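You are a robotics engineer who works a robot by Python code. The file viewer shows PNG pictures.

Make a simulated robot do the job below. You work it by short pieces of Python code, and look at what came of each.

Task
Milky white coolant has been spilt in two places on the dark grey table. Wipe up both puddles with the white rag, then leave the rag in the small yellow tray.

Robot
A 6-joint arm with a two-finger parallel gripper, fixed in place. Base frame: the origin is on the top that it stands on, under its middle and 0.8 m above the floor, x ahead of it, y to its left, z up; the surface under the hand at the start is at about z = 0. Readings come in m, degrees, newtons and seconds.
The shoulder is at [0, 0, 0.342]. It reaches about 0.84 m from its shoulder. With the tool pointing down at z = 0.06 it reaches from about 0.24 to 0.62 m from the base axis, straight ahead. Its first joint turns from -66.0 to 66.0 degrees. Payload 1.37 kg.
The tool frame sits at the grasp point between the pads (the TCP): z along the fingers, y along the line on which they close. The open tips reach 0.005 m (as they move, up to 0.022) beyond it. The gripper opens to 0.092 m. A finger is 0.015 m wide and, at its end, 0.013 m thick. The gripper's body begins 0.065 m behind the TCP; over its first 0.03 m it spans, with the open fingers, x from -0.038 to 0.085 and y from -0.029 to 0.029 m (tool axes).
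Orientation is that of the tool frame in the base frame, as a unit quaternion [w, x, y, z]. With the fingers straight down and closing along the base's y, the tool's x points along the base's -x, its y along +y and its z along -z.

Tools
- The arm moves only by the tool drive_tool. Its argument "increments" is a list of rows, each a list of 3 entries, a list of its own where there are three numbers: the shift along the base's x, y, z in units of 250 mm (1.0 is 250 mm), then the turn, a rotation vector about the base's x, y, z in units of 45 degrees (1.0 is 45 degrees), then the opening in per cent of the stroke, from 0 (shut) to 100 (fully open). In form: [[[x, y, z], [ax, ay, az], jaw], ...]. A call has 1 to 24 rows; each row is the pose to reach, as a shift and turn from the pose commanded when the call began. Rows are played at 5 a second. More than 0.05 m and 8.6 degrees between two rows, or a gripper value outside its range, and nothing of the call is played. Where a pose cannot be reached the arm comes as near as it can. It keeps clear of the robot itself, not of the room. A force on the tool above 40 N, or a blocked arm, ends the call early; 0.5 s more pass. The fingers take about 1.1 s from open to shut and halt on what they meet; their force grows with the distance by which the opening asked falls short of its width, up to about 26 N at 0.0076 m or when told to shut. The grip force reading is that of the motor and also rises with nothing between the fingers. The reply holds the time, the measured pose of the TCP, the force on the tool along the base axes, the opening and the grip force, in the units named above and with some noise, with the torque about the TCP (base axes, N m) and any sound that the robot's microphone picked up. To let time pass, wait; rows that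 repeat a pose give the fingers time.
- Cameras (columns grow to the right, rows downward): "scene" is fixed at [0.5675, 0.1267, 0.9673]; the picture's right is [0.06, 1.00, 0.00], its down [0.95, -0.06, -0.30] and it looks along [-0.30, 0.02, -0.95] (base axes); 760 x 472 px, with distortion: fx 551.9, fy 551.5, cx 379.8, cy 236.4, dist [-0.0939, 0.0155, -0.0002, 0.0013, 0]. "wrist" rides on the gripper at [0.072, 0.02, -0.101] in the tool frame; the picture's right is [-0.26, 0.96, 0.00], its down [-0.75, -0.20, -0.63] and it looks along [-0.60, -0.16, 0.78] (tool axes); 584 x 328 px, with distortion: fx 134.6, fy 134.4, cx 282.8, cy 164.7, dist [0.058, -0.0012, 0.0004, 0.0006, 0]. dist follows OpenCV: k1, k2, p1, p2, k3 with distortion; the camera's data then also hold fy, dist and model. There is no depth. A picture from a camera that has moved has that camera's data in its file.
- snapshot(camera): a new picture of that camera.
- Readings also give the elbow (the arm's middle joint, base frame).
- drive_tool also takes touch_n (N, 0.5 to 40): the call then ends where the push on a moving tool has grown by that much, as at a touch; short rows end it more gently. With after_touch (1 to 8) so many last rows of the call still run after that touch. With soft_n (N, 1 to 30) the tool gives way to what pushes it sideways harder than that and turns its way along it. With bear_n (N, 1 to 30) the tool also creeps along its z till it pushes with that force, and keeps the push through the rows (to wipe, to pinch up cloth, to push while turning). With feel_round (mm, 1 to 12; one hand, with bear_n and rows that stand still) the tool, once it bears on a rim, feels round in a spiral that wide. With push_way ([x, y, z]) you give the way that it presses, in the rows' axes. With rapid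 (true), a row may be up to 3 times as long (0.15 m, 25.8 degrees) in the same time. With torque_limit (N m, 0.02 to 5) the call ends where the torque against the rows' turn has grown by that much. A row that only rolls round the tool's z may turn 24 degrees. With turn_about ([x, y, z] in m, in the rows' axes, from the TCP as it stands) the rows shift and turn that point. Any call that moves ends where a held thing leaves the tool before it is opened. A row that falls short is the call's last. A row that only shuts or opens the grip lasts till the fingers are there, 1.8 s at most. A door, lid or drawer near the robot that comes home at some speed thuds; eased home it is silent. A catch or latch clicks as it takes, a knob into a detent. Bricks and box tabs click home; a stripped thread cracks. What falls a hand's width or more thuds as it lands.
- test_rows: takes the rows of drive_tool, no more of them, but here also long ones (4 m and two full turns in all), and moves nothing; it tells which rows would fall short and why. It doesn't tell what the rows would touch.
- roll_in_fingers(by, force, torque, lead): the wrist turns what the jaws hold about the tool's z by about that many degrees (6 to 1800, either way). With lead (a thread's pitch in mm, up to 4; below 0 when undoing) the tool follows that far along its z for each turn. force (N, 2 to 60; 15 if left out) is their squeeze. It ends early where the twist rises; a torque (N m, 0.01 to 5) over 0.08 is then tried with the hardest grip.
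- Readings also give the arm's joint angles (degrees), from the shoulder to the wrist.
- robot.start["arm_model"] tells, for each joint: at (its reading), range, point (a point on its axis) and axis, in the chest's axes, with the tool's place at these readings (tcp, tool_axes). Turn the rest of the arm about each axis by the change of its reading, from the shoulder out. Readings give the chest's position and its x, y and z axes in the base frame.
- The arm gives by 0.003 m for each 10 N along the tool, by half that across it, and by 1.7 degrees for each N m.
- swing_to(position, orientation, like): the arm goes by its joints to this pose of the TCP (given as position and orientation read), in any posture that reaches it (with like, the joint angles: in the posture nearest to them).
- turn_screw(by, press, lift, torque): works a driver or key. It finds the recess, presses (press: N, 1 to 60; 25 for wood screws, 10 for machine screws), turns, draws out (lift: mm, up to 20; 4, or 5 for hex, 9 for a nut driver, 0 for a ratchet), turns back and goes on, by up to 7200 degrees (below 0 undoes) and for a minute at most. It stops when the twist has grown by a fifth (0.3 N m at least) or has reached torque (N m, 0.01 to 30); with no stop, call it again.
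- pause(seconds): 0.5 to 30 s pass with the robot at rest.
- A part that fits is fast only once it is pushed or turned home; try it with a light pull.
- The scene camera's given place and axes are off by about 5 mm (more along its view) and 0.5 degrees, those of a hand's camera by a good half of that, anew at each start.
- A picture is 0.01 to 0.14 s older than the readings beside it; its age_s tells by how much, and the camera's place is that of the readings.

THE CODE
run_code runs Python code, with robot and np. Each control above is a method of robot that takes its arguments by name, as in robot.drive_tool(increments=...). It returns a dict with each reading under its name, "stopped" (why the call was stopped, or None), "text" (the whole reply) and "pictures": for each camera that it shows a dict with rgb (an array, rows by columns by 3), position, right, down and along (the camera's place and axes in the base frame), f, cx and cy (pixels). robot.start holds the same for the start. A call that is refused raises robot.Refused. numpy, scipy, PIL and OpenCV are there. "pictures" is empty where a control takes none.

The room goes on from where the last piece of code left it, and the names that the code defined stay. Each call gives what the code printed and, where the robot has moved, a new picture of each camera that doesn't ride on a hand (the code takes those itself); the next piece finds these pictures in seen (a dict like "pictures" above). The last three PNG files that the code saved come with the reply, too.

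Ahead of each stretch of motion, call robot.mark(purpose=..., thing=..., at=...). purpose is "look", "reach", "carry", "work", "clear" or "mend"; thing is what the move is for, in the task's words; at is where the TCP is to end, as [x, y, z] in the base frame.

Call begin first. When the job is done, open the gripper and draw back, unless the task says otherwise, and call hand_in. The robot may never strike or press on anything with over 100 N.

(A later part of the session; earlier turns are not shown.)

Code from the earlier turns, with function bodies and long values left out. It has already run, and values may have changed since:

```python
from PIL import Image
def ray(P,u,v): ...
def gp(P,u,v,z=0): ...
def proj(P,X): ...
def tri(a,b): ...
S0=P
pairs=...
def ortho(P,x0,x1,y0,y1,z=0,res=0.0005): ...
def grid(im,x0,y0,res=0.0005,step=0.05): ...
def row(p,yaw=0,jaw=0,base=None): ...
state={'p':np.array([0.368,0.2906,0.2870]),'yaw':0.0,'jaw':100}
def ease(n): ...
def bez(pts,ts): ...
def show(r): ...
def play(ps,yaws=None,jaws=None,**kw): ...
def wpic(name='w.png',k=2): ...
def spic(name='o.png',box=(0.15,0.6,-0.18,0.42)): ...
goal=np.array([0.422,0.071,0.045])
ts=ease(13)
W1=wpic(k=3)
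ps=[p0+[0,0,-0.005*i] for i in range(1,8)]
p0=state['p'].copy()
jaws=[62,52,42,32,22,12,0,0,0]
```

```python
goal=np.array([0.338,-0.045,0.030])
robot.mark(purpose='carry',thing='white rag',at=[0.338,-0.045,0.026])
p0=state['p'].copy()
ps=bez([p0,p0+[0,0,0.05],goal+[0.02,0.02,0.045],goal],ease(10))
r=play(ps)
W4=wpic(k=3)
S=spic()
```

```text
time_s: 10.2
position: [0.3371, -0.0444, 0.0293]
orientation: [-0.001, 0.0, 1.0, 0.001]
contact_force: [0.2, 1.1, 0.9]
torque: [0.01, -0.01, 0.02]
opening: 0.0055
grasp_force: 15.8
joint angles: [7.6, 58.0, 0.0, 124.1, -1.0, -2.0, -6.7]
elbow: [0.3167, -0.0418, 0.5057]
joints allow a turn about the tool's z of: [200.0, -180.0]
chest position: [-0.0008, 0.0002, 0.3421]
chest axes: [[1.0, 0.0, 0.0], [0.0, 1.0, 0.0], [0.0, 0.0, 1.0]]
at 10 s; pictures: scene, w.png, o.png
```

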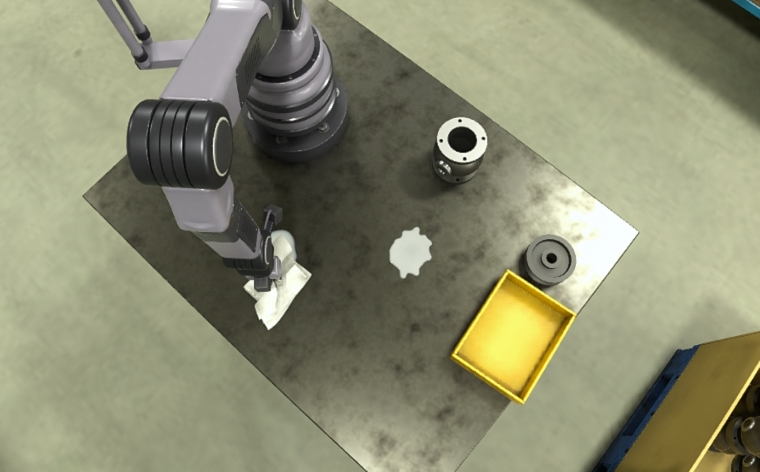

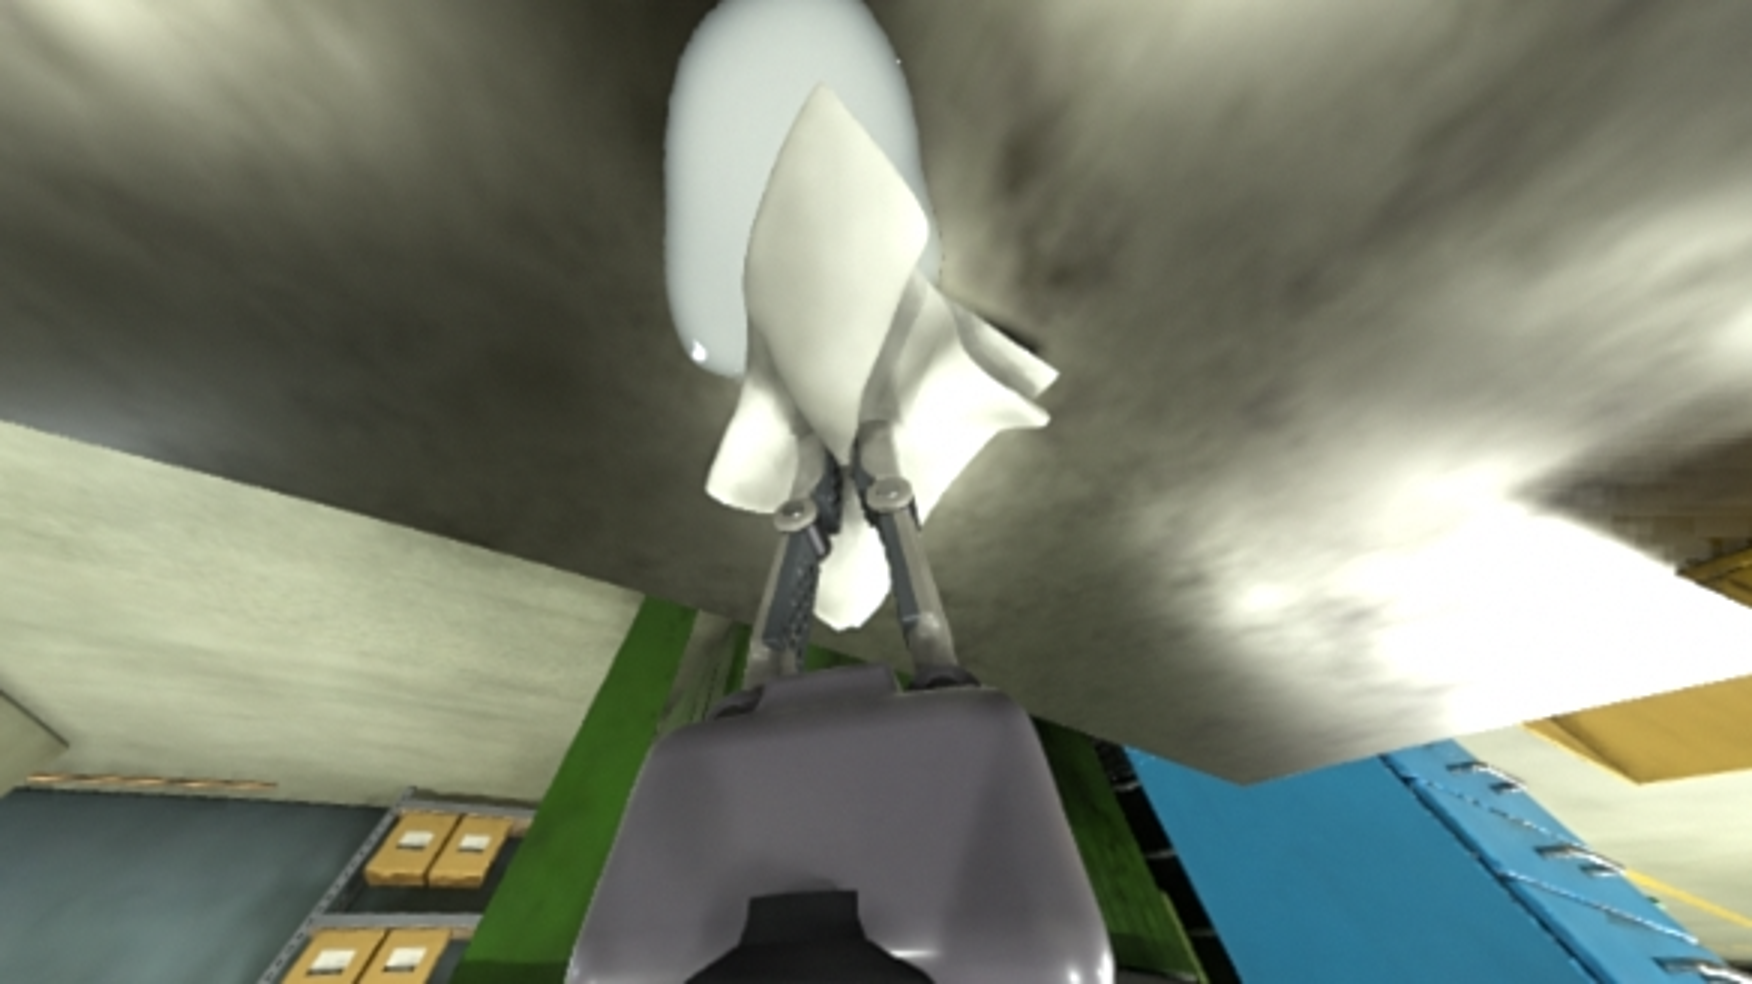

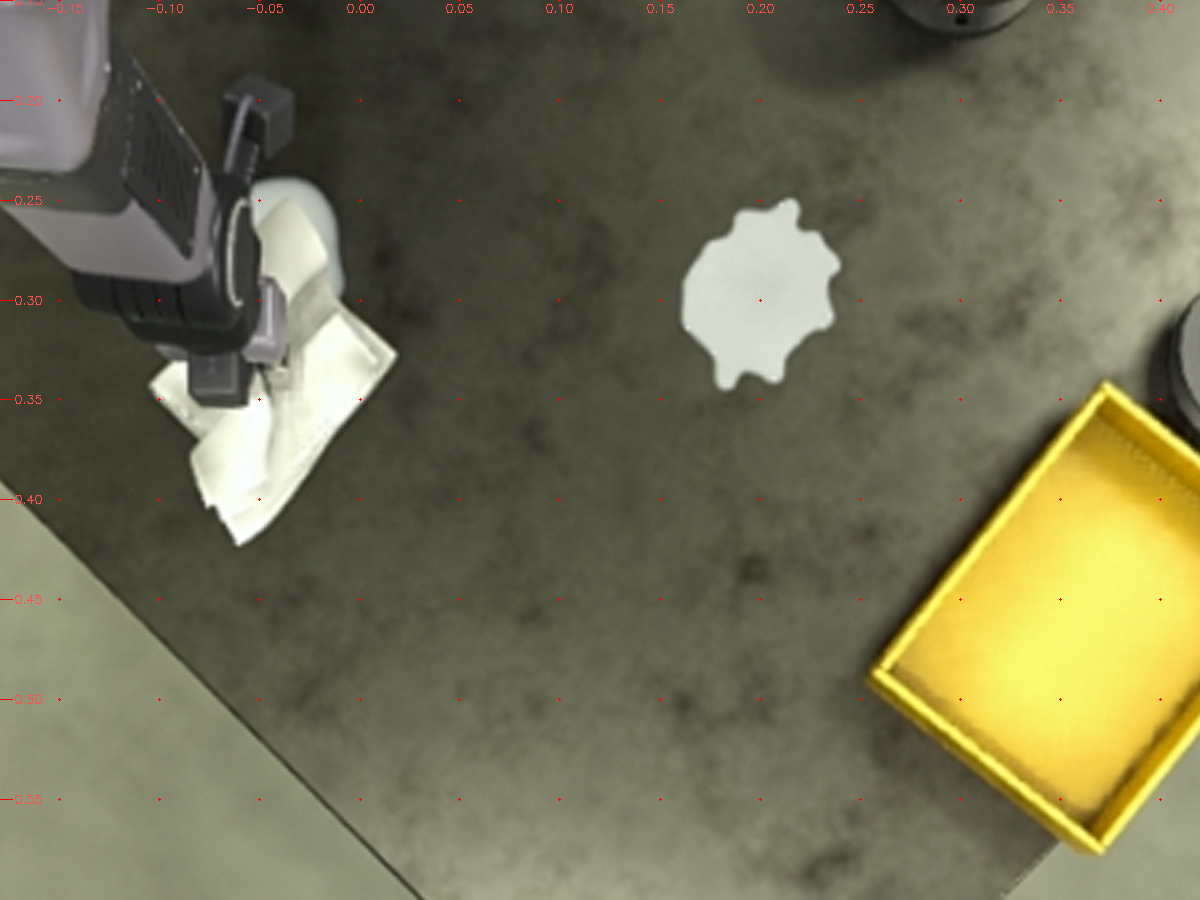

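```python
robot.mark(purpose='work',thing='first puddle of coolant',at=[0.240,-0.040,0.025])
p0=state['p'].copy()
a=np.array([0.338,-0.045,0.026]); b=np.array([0.240,-0.040,0.026])
ps=[a]+list(bez([a,b],np.linspace(0,1,16)[1:]))
r=play(ps,bear_n=5)
W5=wpic(k=2)
S=spic(box=(0.12,0.45,-0.2,0.3))
```

```text
time_s: 13.9
position: [0.2404, -0.0399, 0.0249]
orientation: [0.0, -0.001, 1.0, -0.003]
contact_force: [2.5, -0.5, 6.7]
torque: [0.02, -0.03, 0.01]
opening: 0.005
grasp_force: 15.7
joint angles: [9.3, 61.0, 0.0, 142.6, 0.6, -23.7, -10.0]
elbow: [0.3243, -0.0524, 0.4888]
joints allow a turn about the tool's z of: [180.0, -160.0]
chest position: [-0.0008, 0.0002, 0.3421]
chest axes: [[1.0, 0.0, 0.0], [0.0, 1.0, 0.0], [0.0, 0.0, 1.0]]
at 14 s; pictures: scene, w.png, o.png
```

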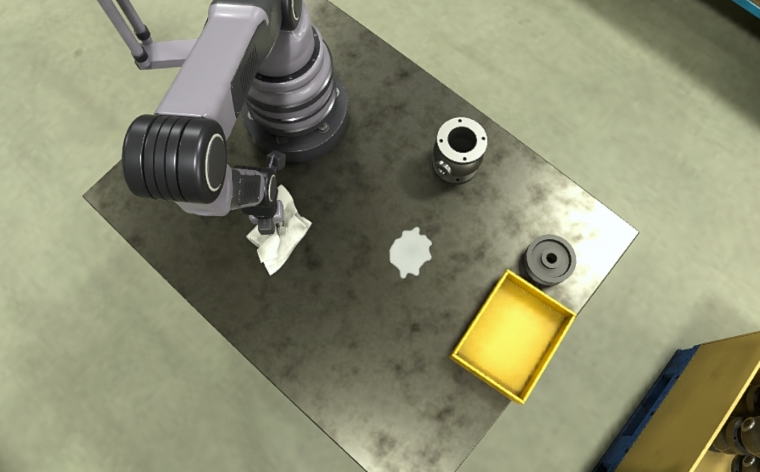

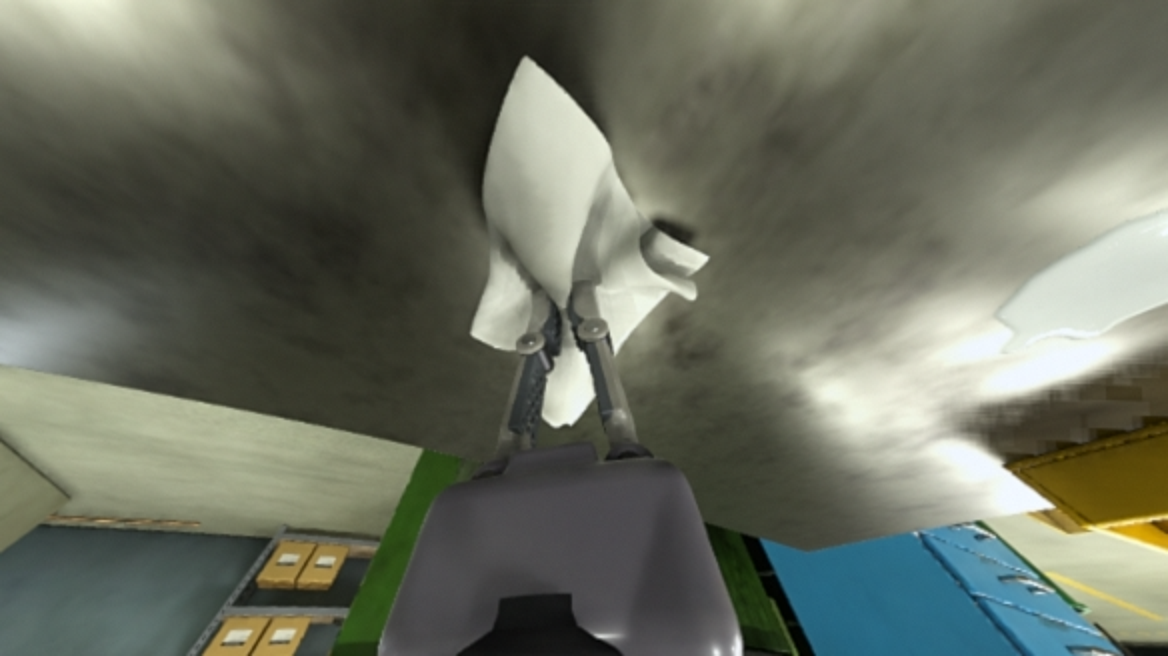

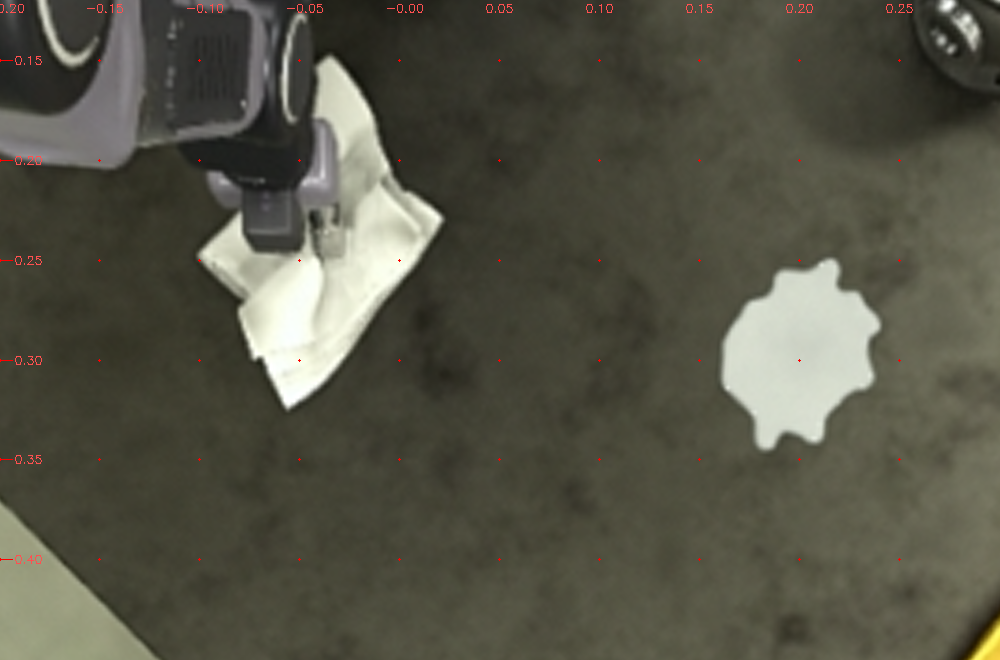

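```python
robot.mark(purpose='carry',thing='white rag',at=[0.256,0.172,0.028])
p0=state['p'].copy()
goal=np.array([0.255,0.085,0.065])
ts=ease(8)
ps=bez([p0,p0+[0.003,0.0,0.04],goal+[0,-0.05,0.0],goal],ts)
r=play(ps,yaws=20*ts)
W6=wpic(k=2)
S=spic(box=(0.12,0.45,-0.2,0.3))
```

```text
time_s: 16.0
position: [0.2537, 0.0857, 0.0639]
orientation: [0.0, -0.172, 0.985, 0.001]
contact_force: [0.5, -0.4, 0.2]
torque: [0.02, -0.04, -0.06]
opening: 0.005
grasp_force: 25.6
joint angles: [-18.5, 51.9, 0.0, 141.0, -0.4, -12.9, -0.9]
elbow: [0.2824, 0.0956, 0.5381]
joints allow a turn about the tool's z of: [170.0, -170.0]
chest position: [-0.0008, 0.0002, 0.3421]
chest axes: [[1.0, 0.0, 0.0], [0.0, 1.0, 0.0], [0.0, 0.0, 1.0]]
at 17 s; pictures: scene, w.png, o.png
```

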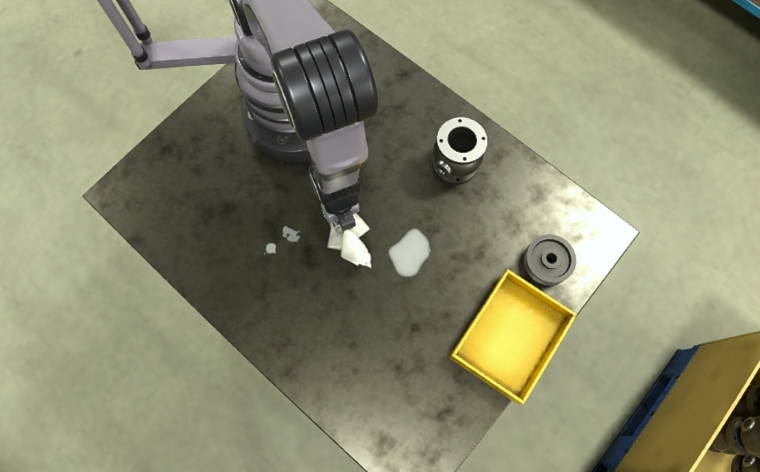

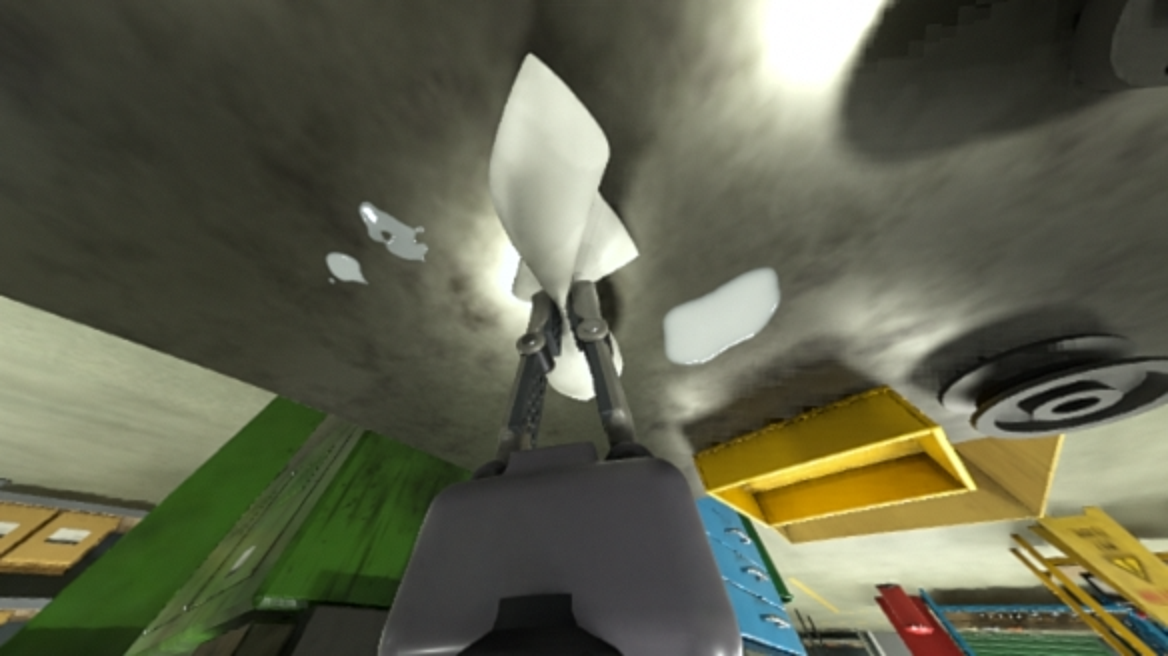

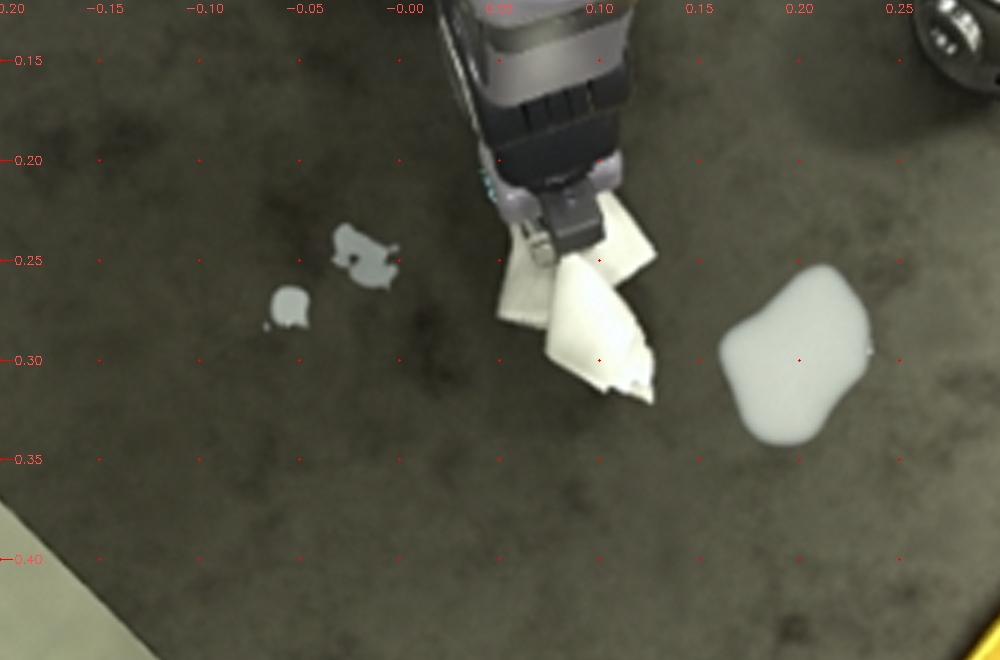

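```python
robot.mark(purpose='work',thing='rest of the first puddle',at=[0.285,-0.072,0.025])
p0=state['p'].copy()
goal=np.array([0.240,-0.004,0.029])
ts=ease(8)
ps=bez([p0,p0+[-0.005,-0.05,0.005],goal+[0,0.0,0.04],goal],ts)
r=play(ps,yaws=20+(0-20)*ts)
W7=wpic('w0.png',k=2)
a=np.array([0.243,-0.008,0.027]); b=np.array([0.285,-0.072,0.027])
ps=list(bez([a,b],np.linspace(0,1,13)))
r=play(ps,bear_n=4)
W8=wpic(k=2)
S=spic(box=(0.12,0.45,-0.2,0.3))
```

```text
time_s: 18.8
position: [0.2384, -0.004, 0.0311]
orientation: [0.003, -0.001, 1.0, 0.0]
contact_force: [1.0, -0.1, 7.5]
torque: [0.08, -0.03, 0.01]
opening: 0.005
grasp_force: 25.5
joint angles: [0.9, 60.2, 0.0, 144.0, 0.1, -24.6, -1.1]
elbow: [0.3295, -0.0037, 0.4908]
joints allow a turn about the tool's z of: [170.0, -170.0]
chest position: [-0.0008, 0.0002, 0.3421]
chest axes: [[1.0, 0.0, 0.0001], [0.0, 1.0, 0.0], [-0.0001, 0.0, 1.0]]
time_s: 21.8
position: [0.2824, -0.0703, 0.0307]
orientation: [0.001, -0.001, 1.0, 0.0]
contact_force: [-0.4, 2.1, 3.9]
torque: [0.12, 0.01, 0.01]
opening: 0.005
grasp_force: 25.6
joint angles: [14.1, 57.9, 0.0, 133.9, -0.1, -11.8, -14.2]
elbow: [0.31, -0.0806, 0.5069]
joints allow a turn about the tool's z of: [180.0, -160.0]
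chest position: [-0.0008, 0.0002, 0.3421]
chest axes: [[1.0, 0.0, 0.0], [0.0, 1.0, 0.0], [0.0, 0.0, 1.0]]
at 22 s; pictures: scene, w0.png, w.png, o.png
```

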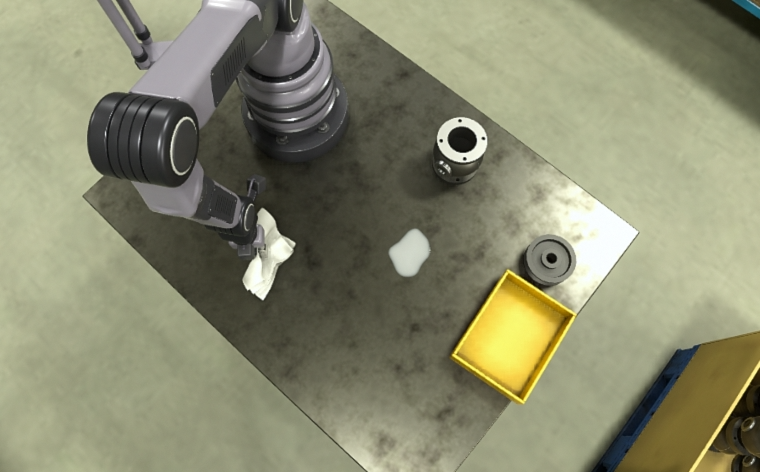

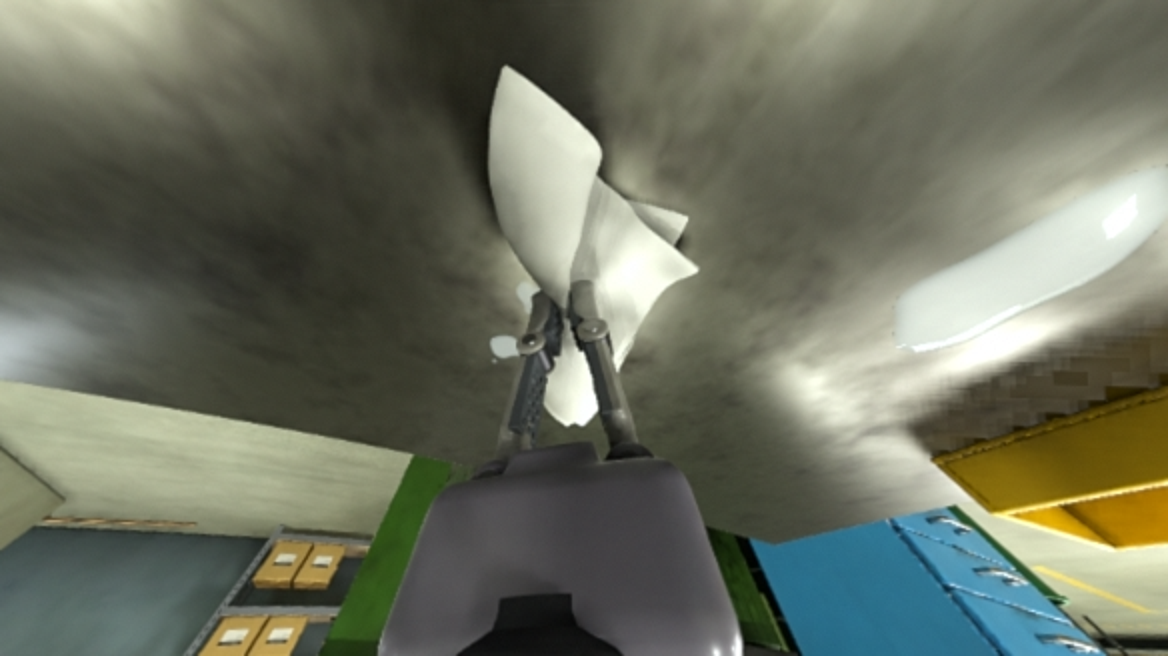

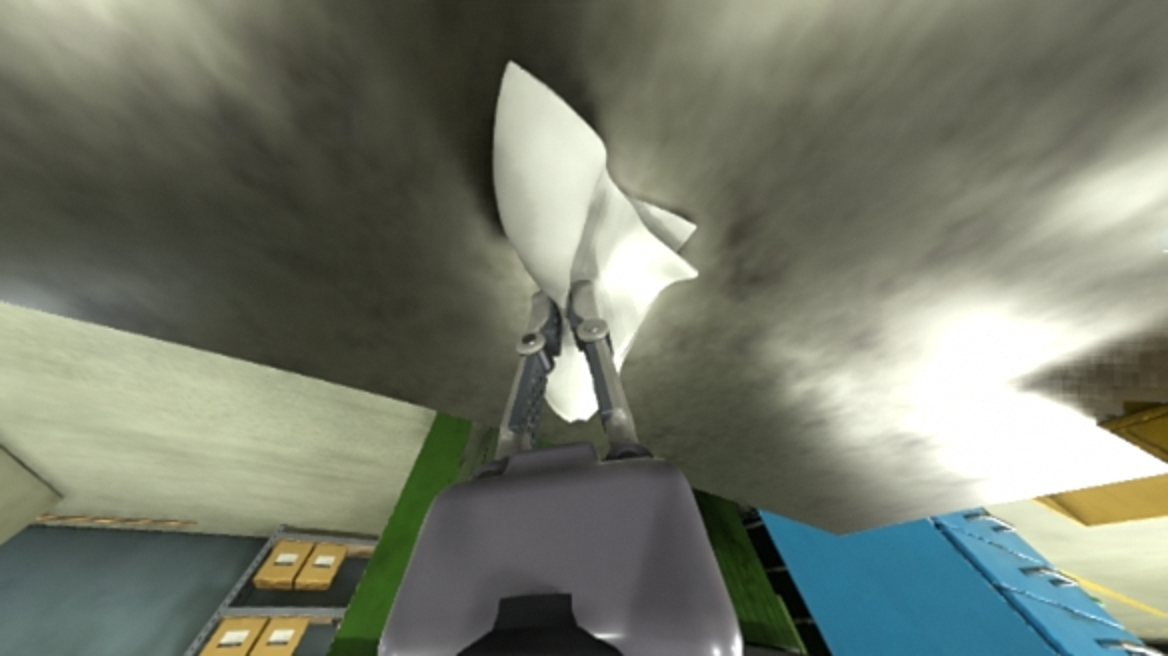

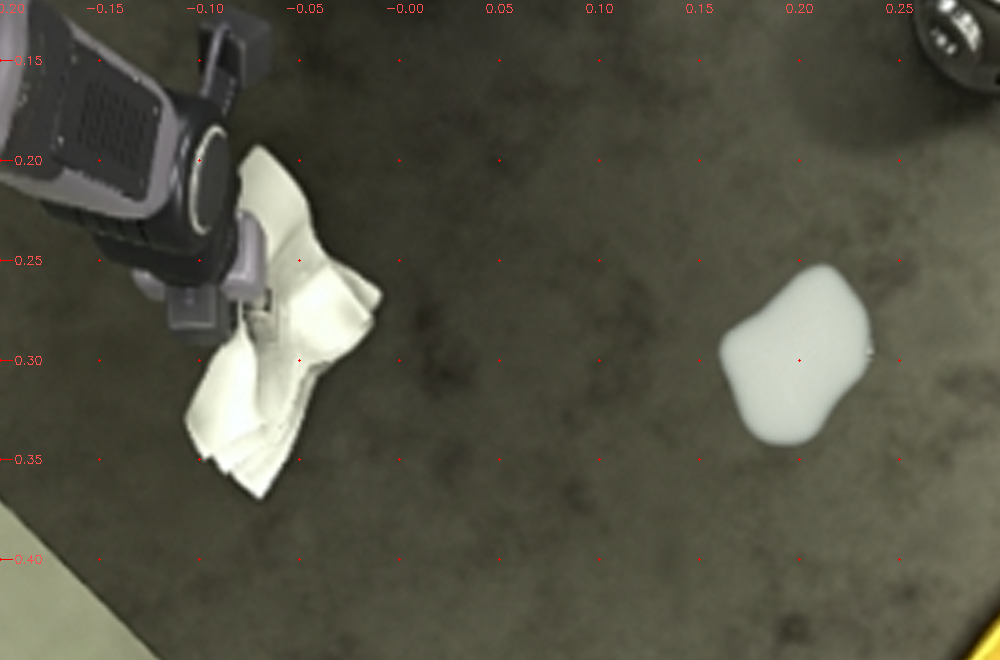

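```python
robot.mark(purpose='work',thing='rest of the first puddle',at=[0.266,-0.010,0.030])
p0=state['p'].copy()
b=np.array([0.266,-0.010,p0[2]])
ps=list(bez([p0,np.array([0.270,-0.068,p0[2]]),b],np.linspace(0,1,10)[1:]))
r=play(ps,bear_n=4)
W9=wpic(k=2)
S=spic(box=(0.12,0.45,-0.2,0.3))
```

```text
time_s: 24.2
position: [0.2671, -0.0119, 0.0303]
orientation: [0.002, 0.001, 1.0, -0.003]
contact_force: [1.2, -1.3, 3.9]
torque: [-0.01, -0.03, 0.01]
opening: 0.005
grasp_force: 26.1
joint angles: [2.5, 58.6, 0.0, 138.7, 0.6, -17.5, -3.1]
elbow: [0.321, -0.0142, 0.5025]
joints allow a turn about the tool's z of: [170.0, -170.0]
chest position: [-0.0008, 0.0002, 0.3421]
chest axes: [[1.0, 0.0, 0.0], [0.0, 1.0, 0.0], [0.0, 0.0, 1.0]]
at 24 s; pictures: scene, w.png, o.png
```

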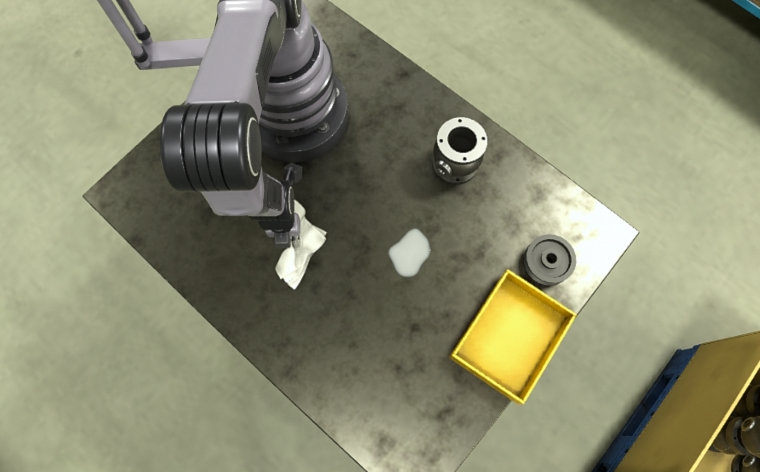

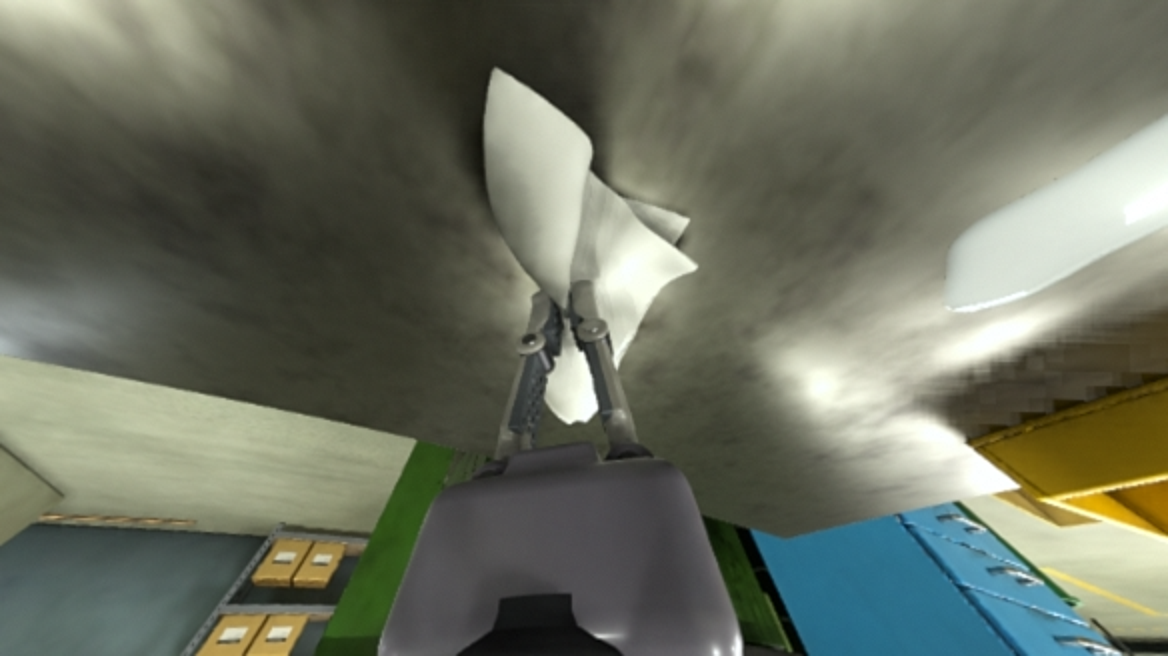

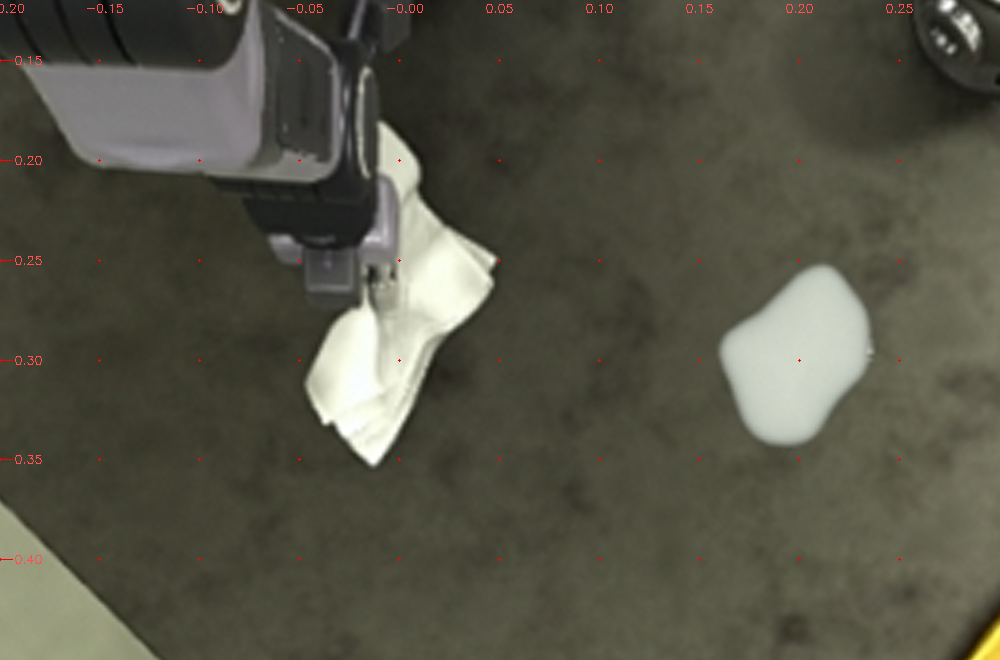

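```python
goal=np.array([0.297,0.152,0.033])
robot.mark(purpose='carry',thing='white rag',at=[0.297,0.152,0.031])
p0=state['p'].copy()
ps=bez([p0,p0+[0,0.01,0.04],goal+[0,-0.005,0.04],goal],ease(10))
r=play(ps)
W10=wpic(k=2)
S=spic(box=(0.12,0.45,-0.2,0.35))
```

```text
time_s: 26.5
position: [0.2969, 0.1533, 0.0335]
orientation: [-0.001, -0.002, 1.0, -0.002]
contact_force: [0.0, -0.1, 0.7]
torque: [-0.02, 0.04, 0.02]
opening: 0.005
grasp_force: 26.0
joint angles: [-27.4, 57.3, 0.0, 125.6, 3.6, -2.9, 23.6]
elbow: [0.2805, 0.1447, 0.5113]
joints allow a turn about the tool's z of: [160.0, -210.0]
chest position: [-0.0008, 0.0002, 0.3421]
chest axes: [[1.0, 0.0, 0.0], [0.0, 1.0, 0.0], [0.0, 0.0, 1.0]]
at 27 s; pictures: scene, w.png, o.png
```

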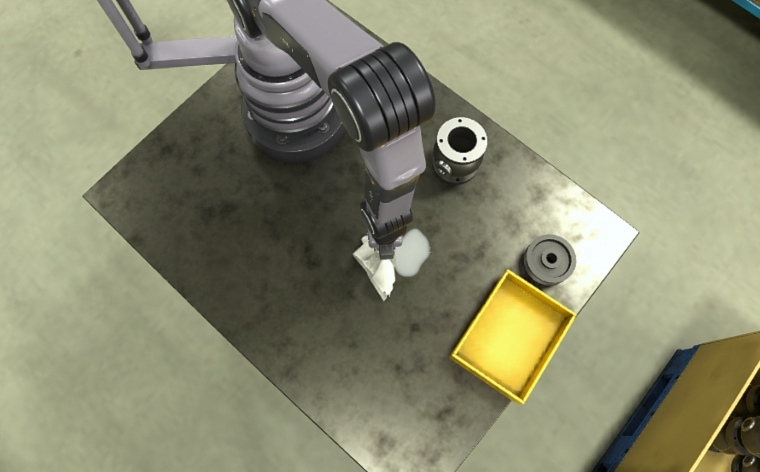

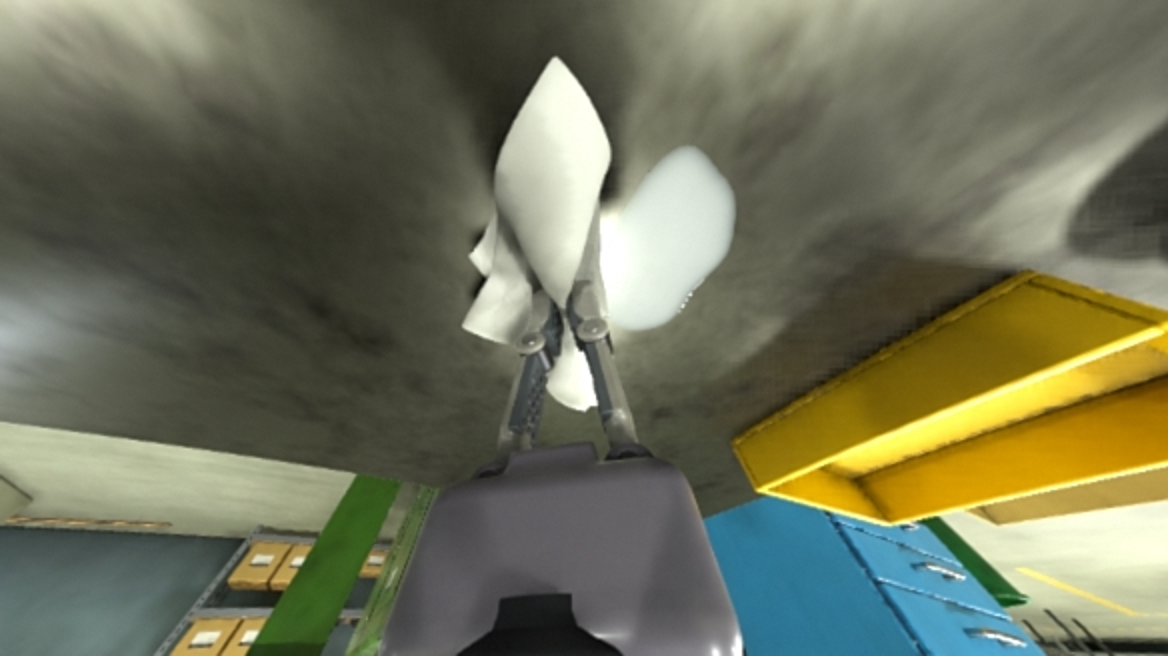

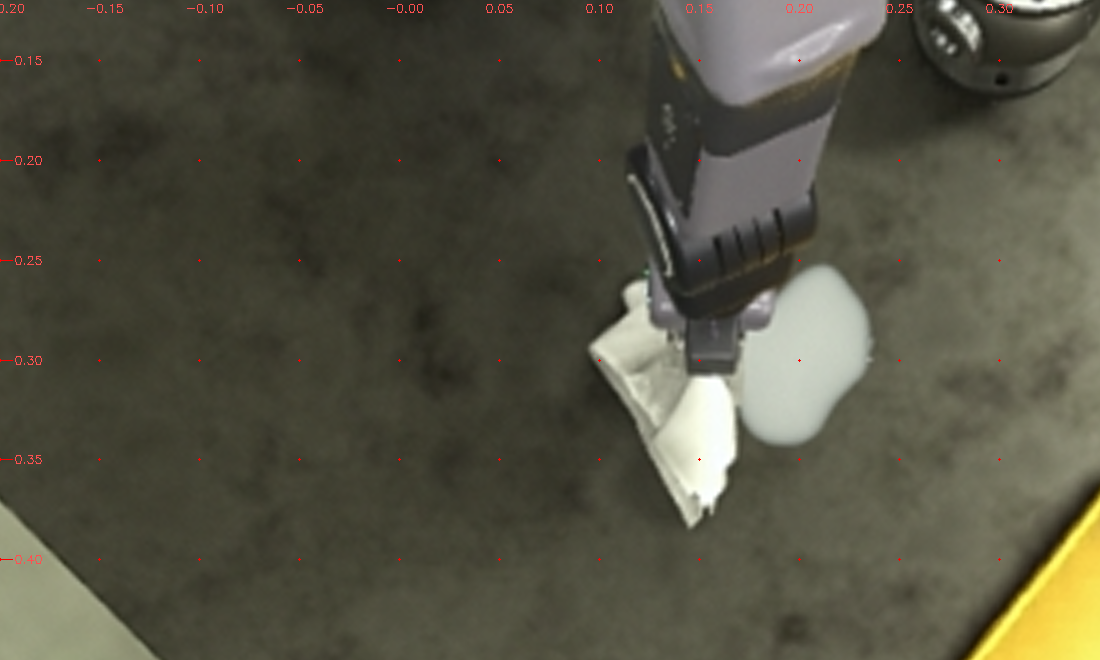

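```python
robot.mark(purpose='work',thing='second puddle of coolant',at=[0.294,0.250,0.031])
a=np.array([0.297,0.155,0.0315]); b=np.array([0.294,0.250,0.0315])
ps=list(bez([a,b],np.linspace(0,1,19)))
r=play(ps,bear_n=4)
W11=wpic(k=2)
S=spic(box=(0.1,0.5,0.0,0.5))
```

```text
time_s: 30.9
position: [0.2948, 0.2505, 0.0288]
orientation: [0.0, -0.002, 1.0, -0.003]
contact_force: [0.7, -1.0, 3.6]
torque: [-0.05, -0.02, 0.03]
opening: 0.005
grasp_force: 25.9
joint angles: [-40.5, 59.2, 0.0, 114.1, -2.1, 6.8, 42.4]
elbow: [0.2478, 0.2078, 0.4987]
joints allow a turn about the tool's z of: [130.0, -210.0]
chest position: [-0.0008, 0.0002, 0.3421]
chest axes: [[1.0, 0.0, 0.0], [0.0, 1.0, 0.0], [0.0, 0.0, 1.0]]
at 31 s; pictures: scene, w.png, o.png
```

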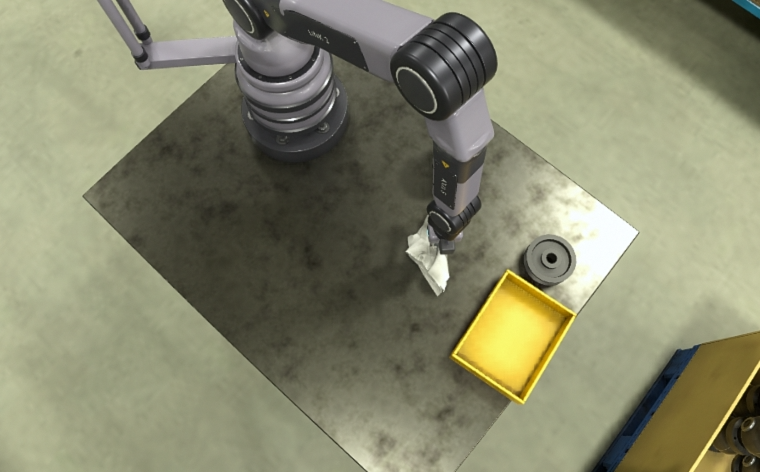

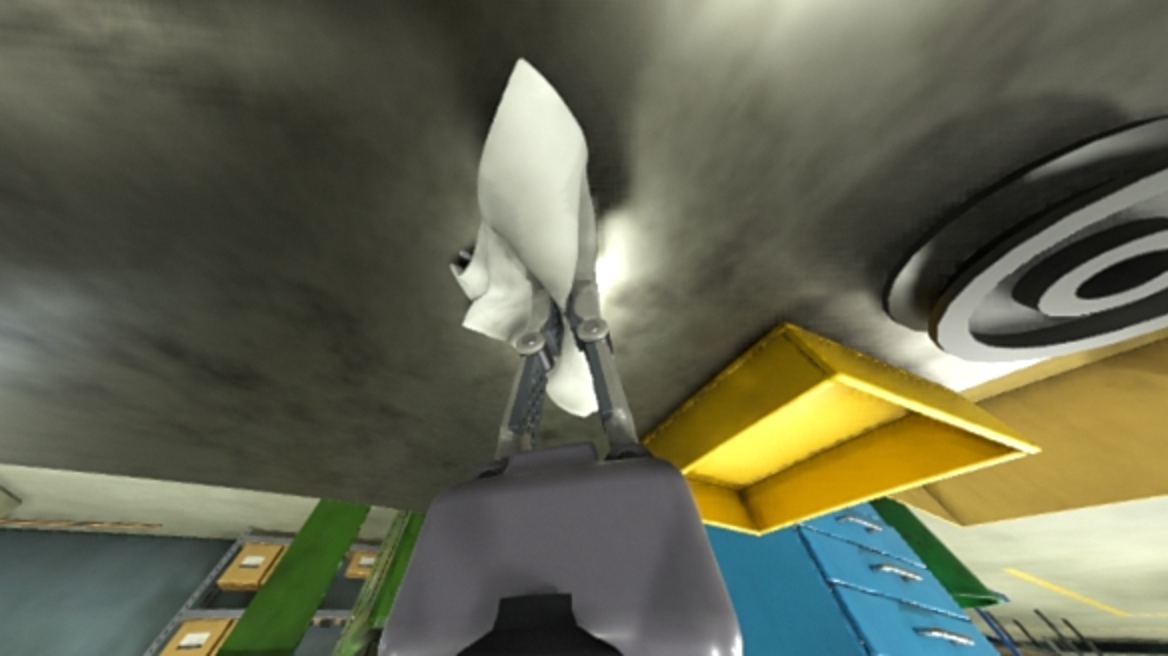

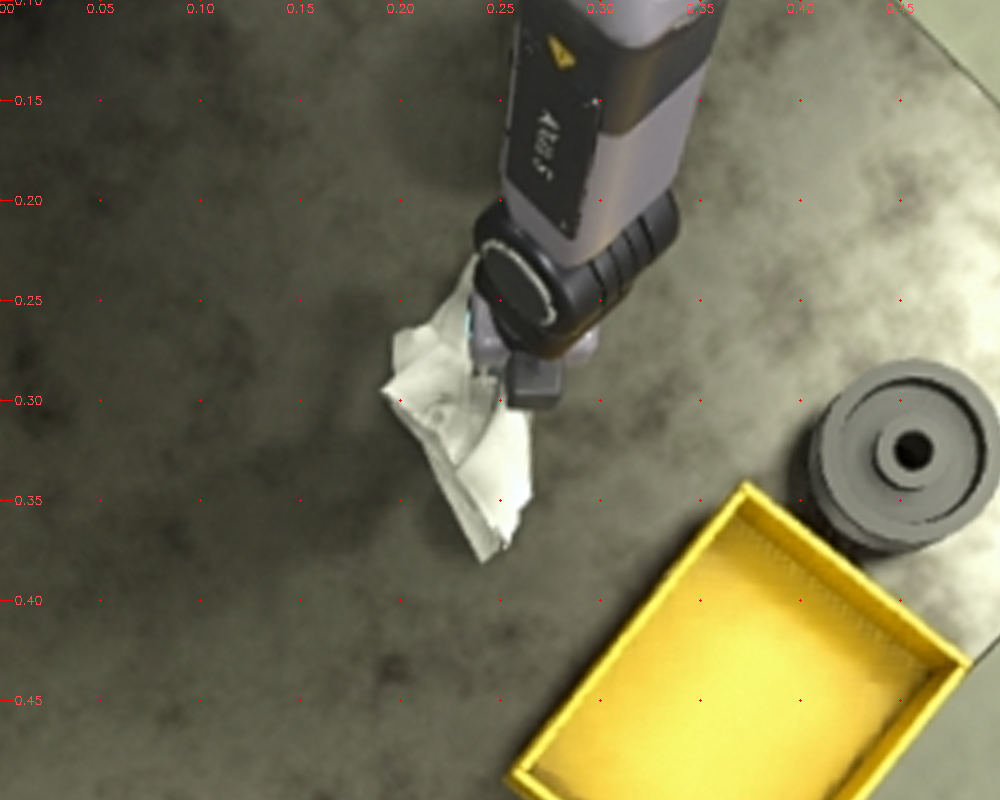

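```python
robot.mark(purpose='carry',thing='white rag',at=[0.463,0.363,0.045])
p0=state['p'].copy()
goal=np.array([0.335,0.285,0.135])
ts=ease(7)
ps=bez([p0,p0+[0.0,0.0,0.075],goal],ts)
r=play(ps,yaws=-6*ts)
W12=wpic(k=2)
S=spic(box=(0.1,0.5,-0.15,0.5))
```

```text
time_s: 32.9
position: [0.3359, 0.2861, 0.1338]
orientation: [0.001, 0.053, 0.999, 0.0]
contact_force: [0.1, -0.4, -0.6]
torque: [0.0, -0.04, 0.05]
opening: 0.005
grasp_force: 26.6
joint angles: [-40.4, 46.9, 0.0, 105.7, -0.1, 27.2, 46.6]
elbow: [0.2148, 0.1834, 0.5633]
joints allow a turn about the tool's z of: [120.0, -220.0]
chest position: [-0.0008, 0.0002, 0.3421]
chest axes: [[1.0, 0.0, 0.0], [0.0, 1.0, 0.0], [0.0, 0.0, 1.0]]
at 34 s; pictures: scene, w.png, o.png
```

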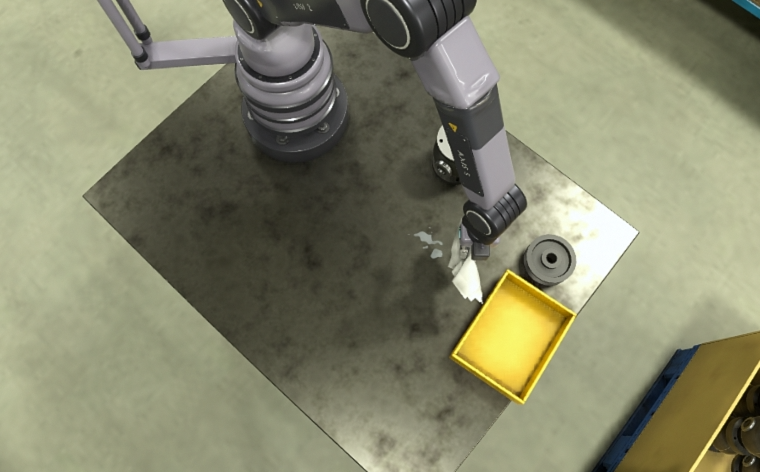

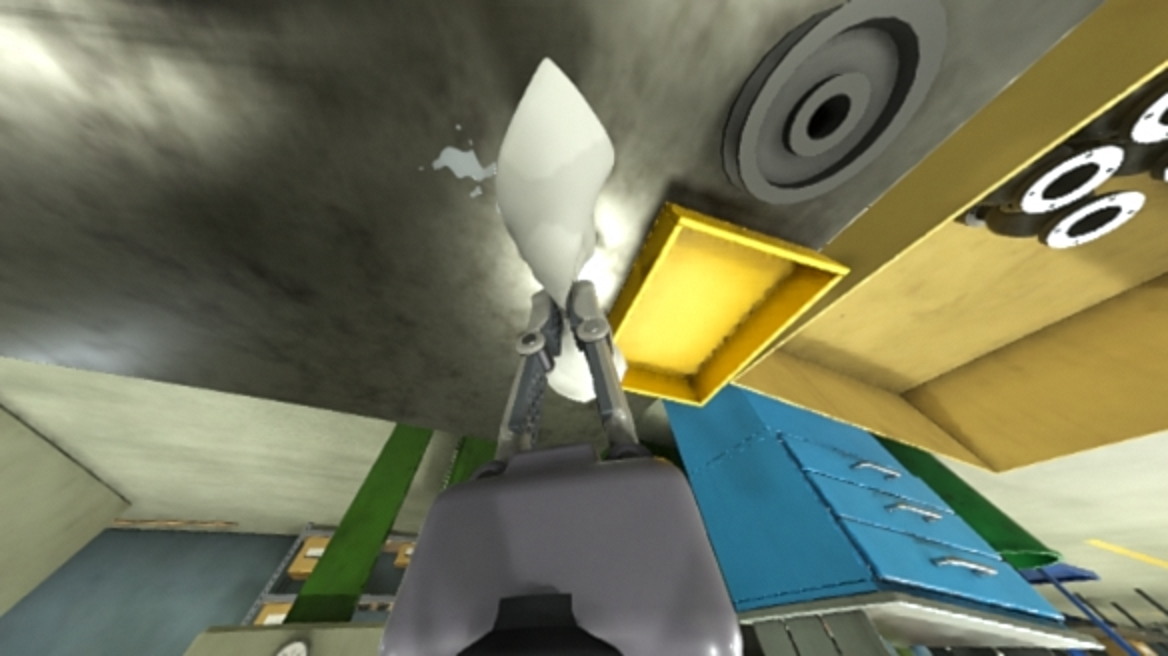

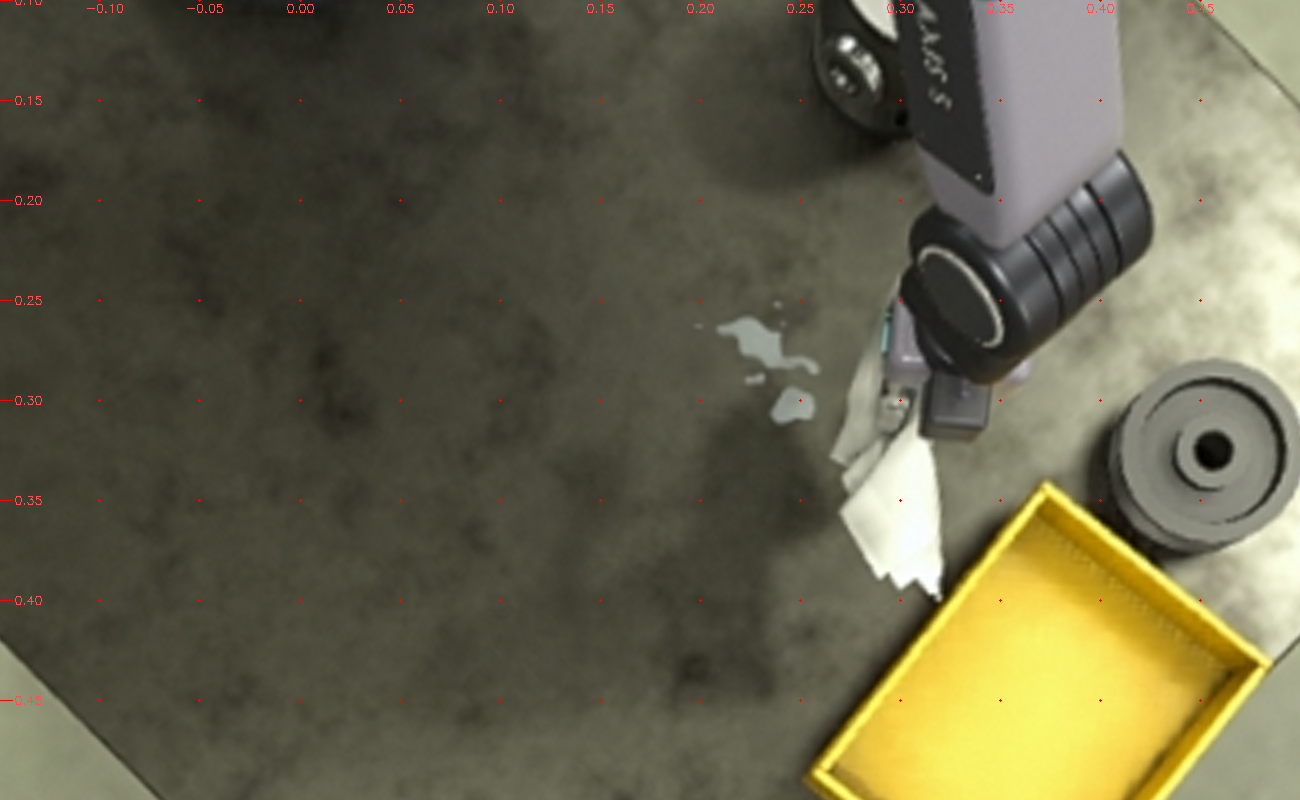

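```python
robot.mark(purpose='work',thing='rest of the second puddle',at=[0.268,0.155,0.030])
p0=state['p'].copy()
goal=np.array([0.294,0.266,0.033])
ts=ease(8)
ps=bez([p0,np.array([0.305,0.29,0.09]),goal+[0.003,0.012,0.03],goal],ts)
r=play(ps,yaws=-6+(12+6)*ts)
W13=wpic('w0.png',k=2)
a=np.array([0.294,0.264,0.031]); b=np.array([0.268,0.155,0.031])
ps=list(bez([a,np.array([0.270,0.225,0.031]),b],np.linspace(0,1,22)))
r=play(ps,bear_n=4)
W14=wpic(k=2)
S=spic(box=(0.1,0.5,-0.05,0.45))
```

```text
time_s: 35.7
position: [0.2933, 0.2661, 0.0329]
orientation: [0.003, -0.102, 0.995, 0.001]
contact_force: [-0.3, 0.5, 1.3]
torque: [0.0, 0.03, -0.03]
opening: 0.005
grasp_force: 26.5
joint angles: [-42.2, 59.0, 0.0, 112.5, -0.4, 8.3, 30.8]
elbow: [0.2404, 0.2168, 0.4993]
joints allow a turn about the tool's z of: [140.0, -200.0]
chest position: [-0.0008, 0.0002, 0.3421]
chest axes: [[1.0, 0.0, 0.0], [0.0, 1.0, 0.0], [0.0, 0.0, 1.0]]
time_s: 40.8
position: [0.2665, 0.1557, 0.0285]
orientation: [0.003, -0.102, 0.995, 0.002]
contact_force: [0.5, 1.6, 3.7]
torque: [0.04, -0.02, -0.02]
opening: 0.005
grasp_force: 25.9
joint angles: [-30.1, 58.1, 0.0, 130.6, -0.4, -9.0, 18.7]
elbow: [0.2774, 0.16, 0.5053]
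joints allow a turn about the tool's z of: [150.0, -190.0]
chest position: [-0.0008, 0.0002, 0.3421]
chest axes: [[1.0, 0.0, 0.0], [0.0, 1.0, 0.0], [0.0, 0.0, 1.0]]
at 41 s; pictures: scene, w0.png, w.png, o.png
```

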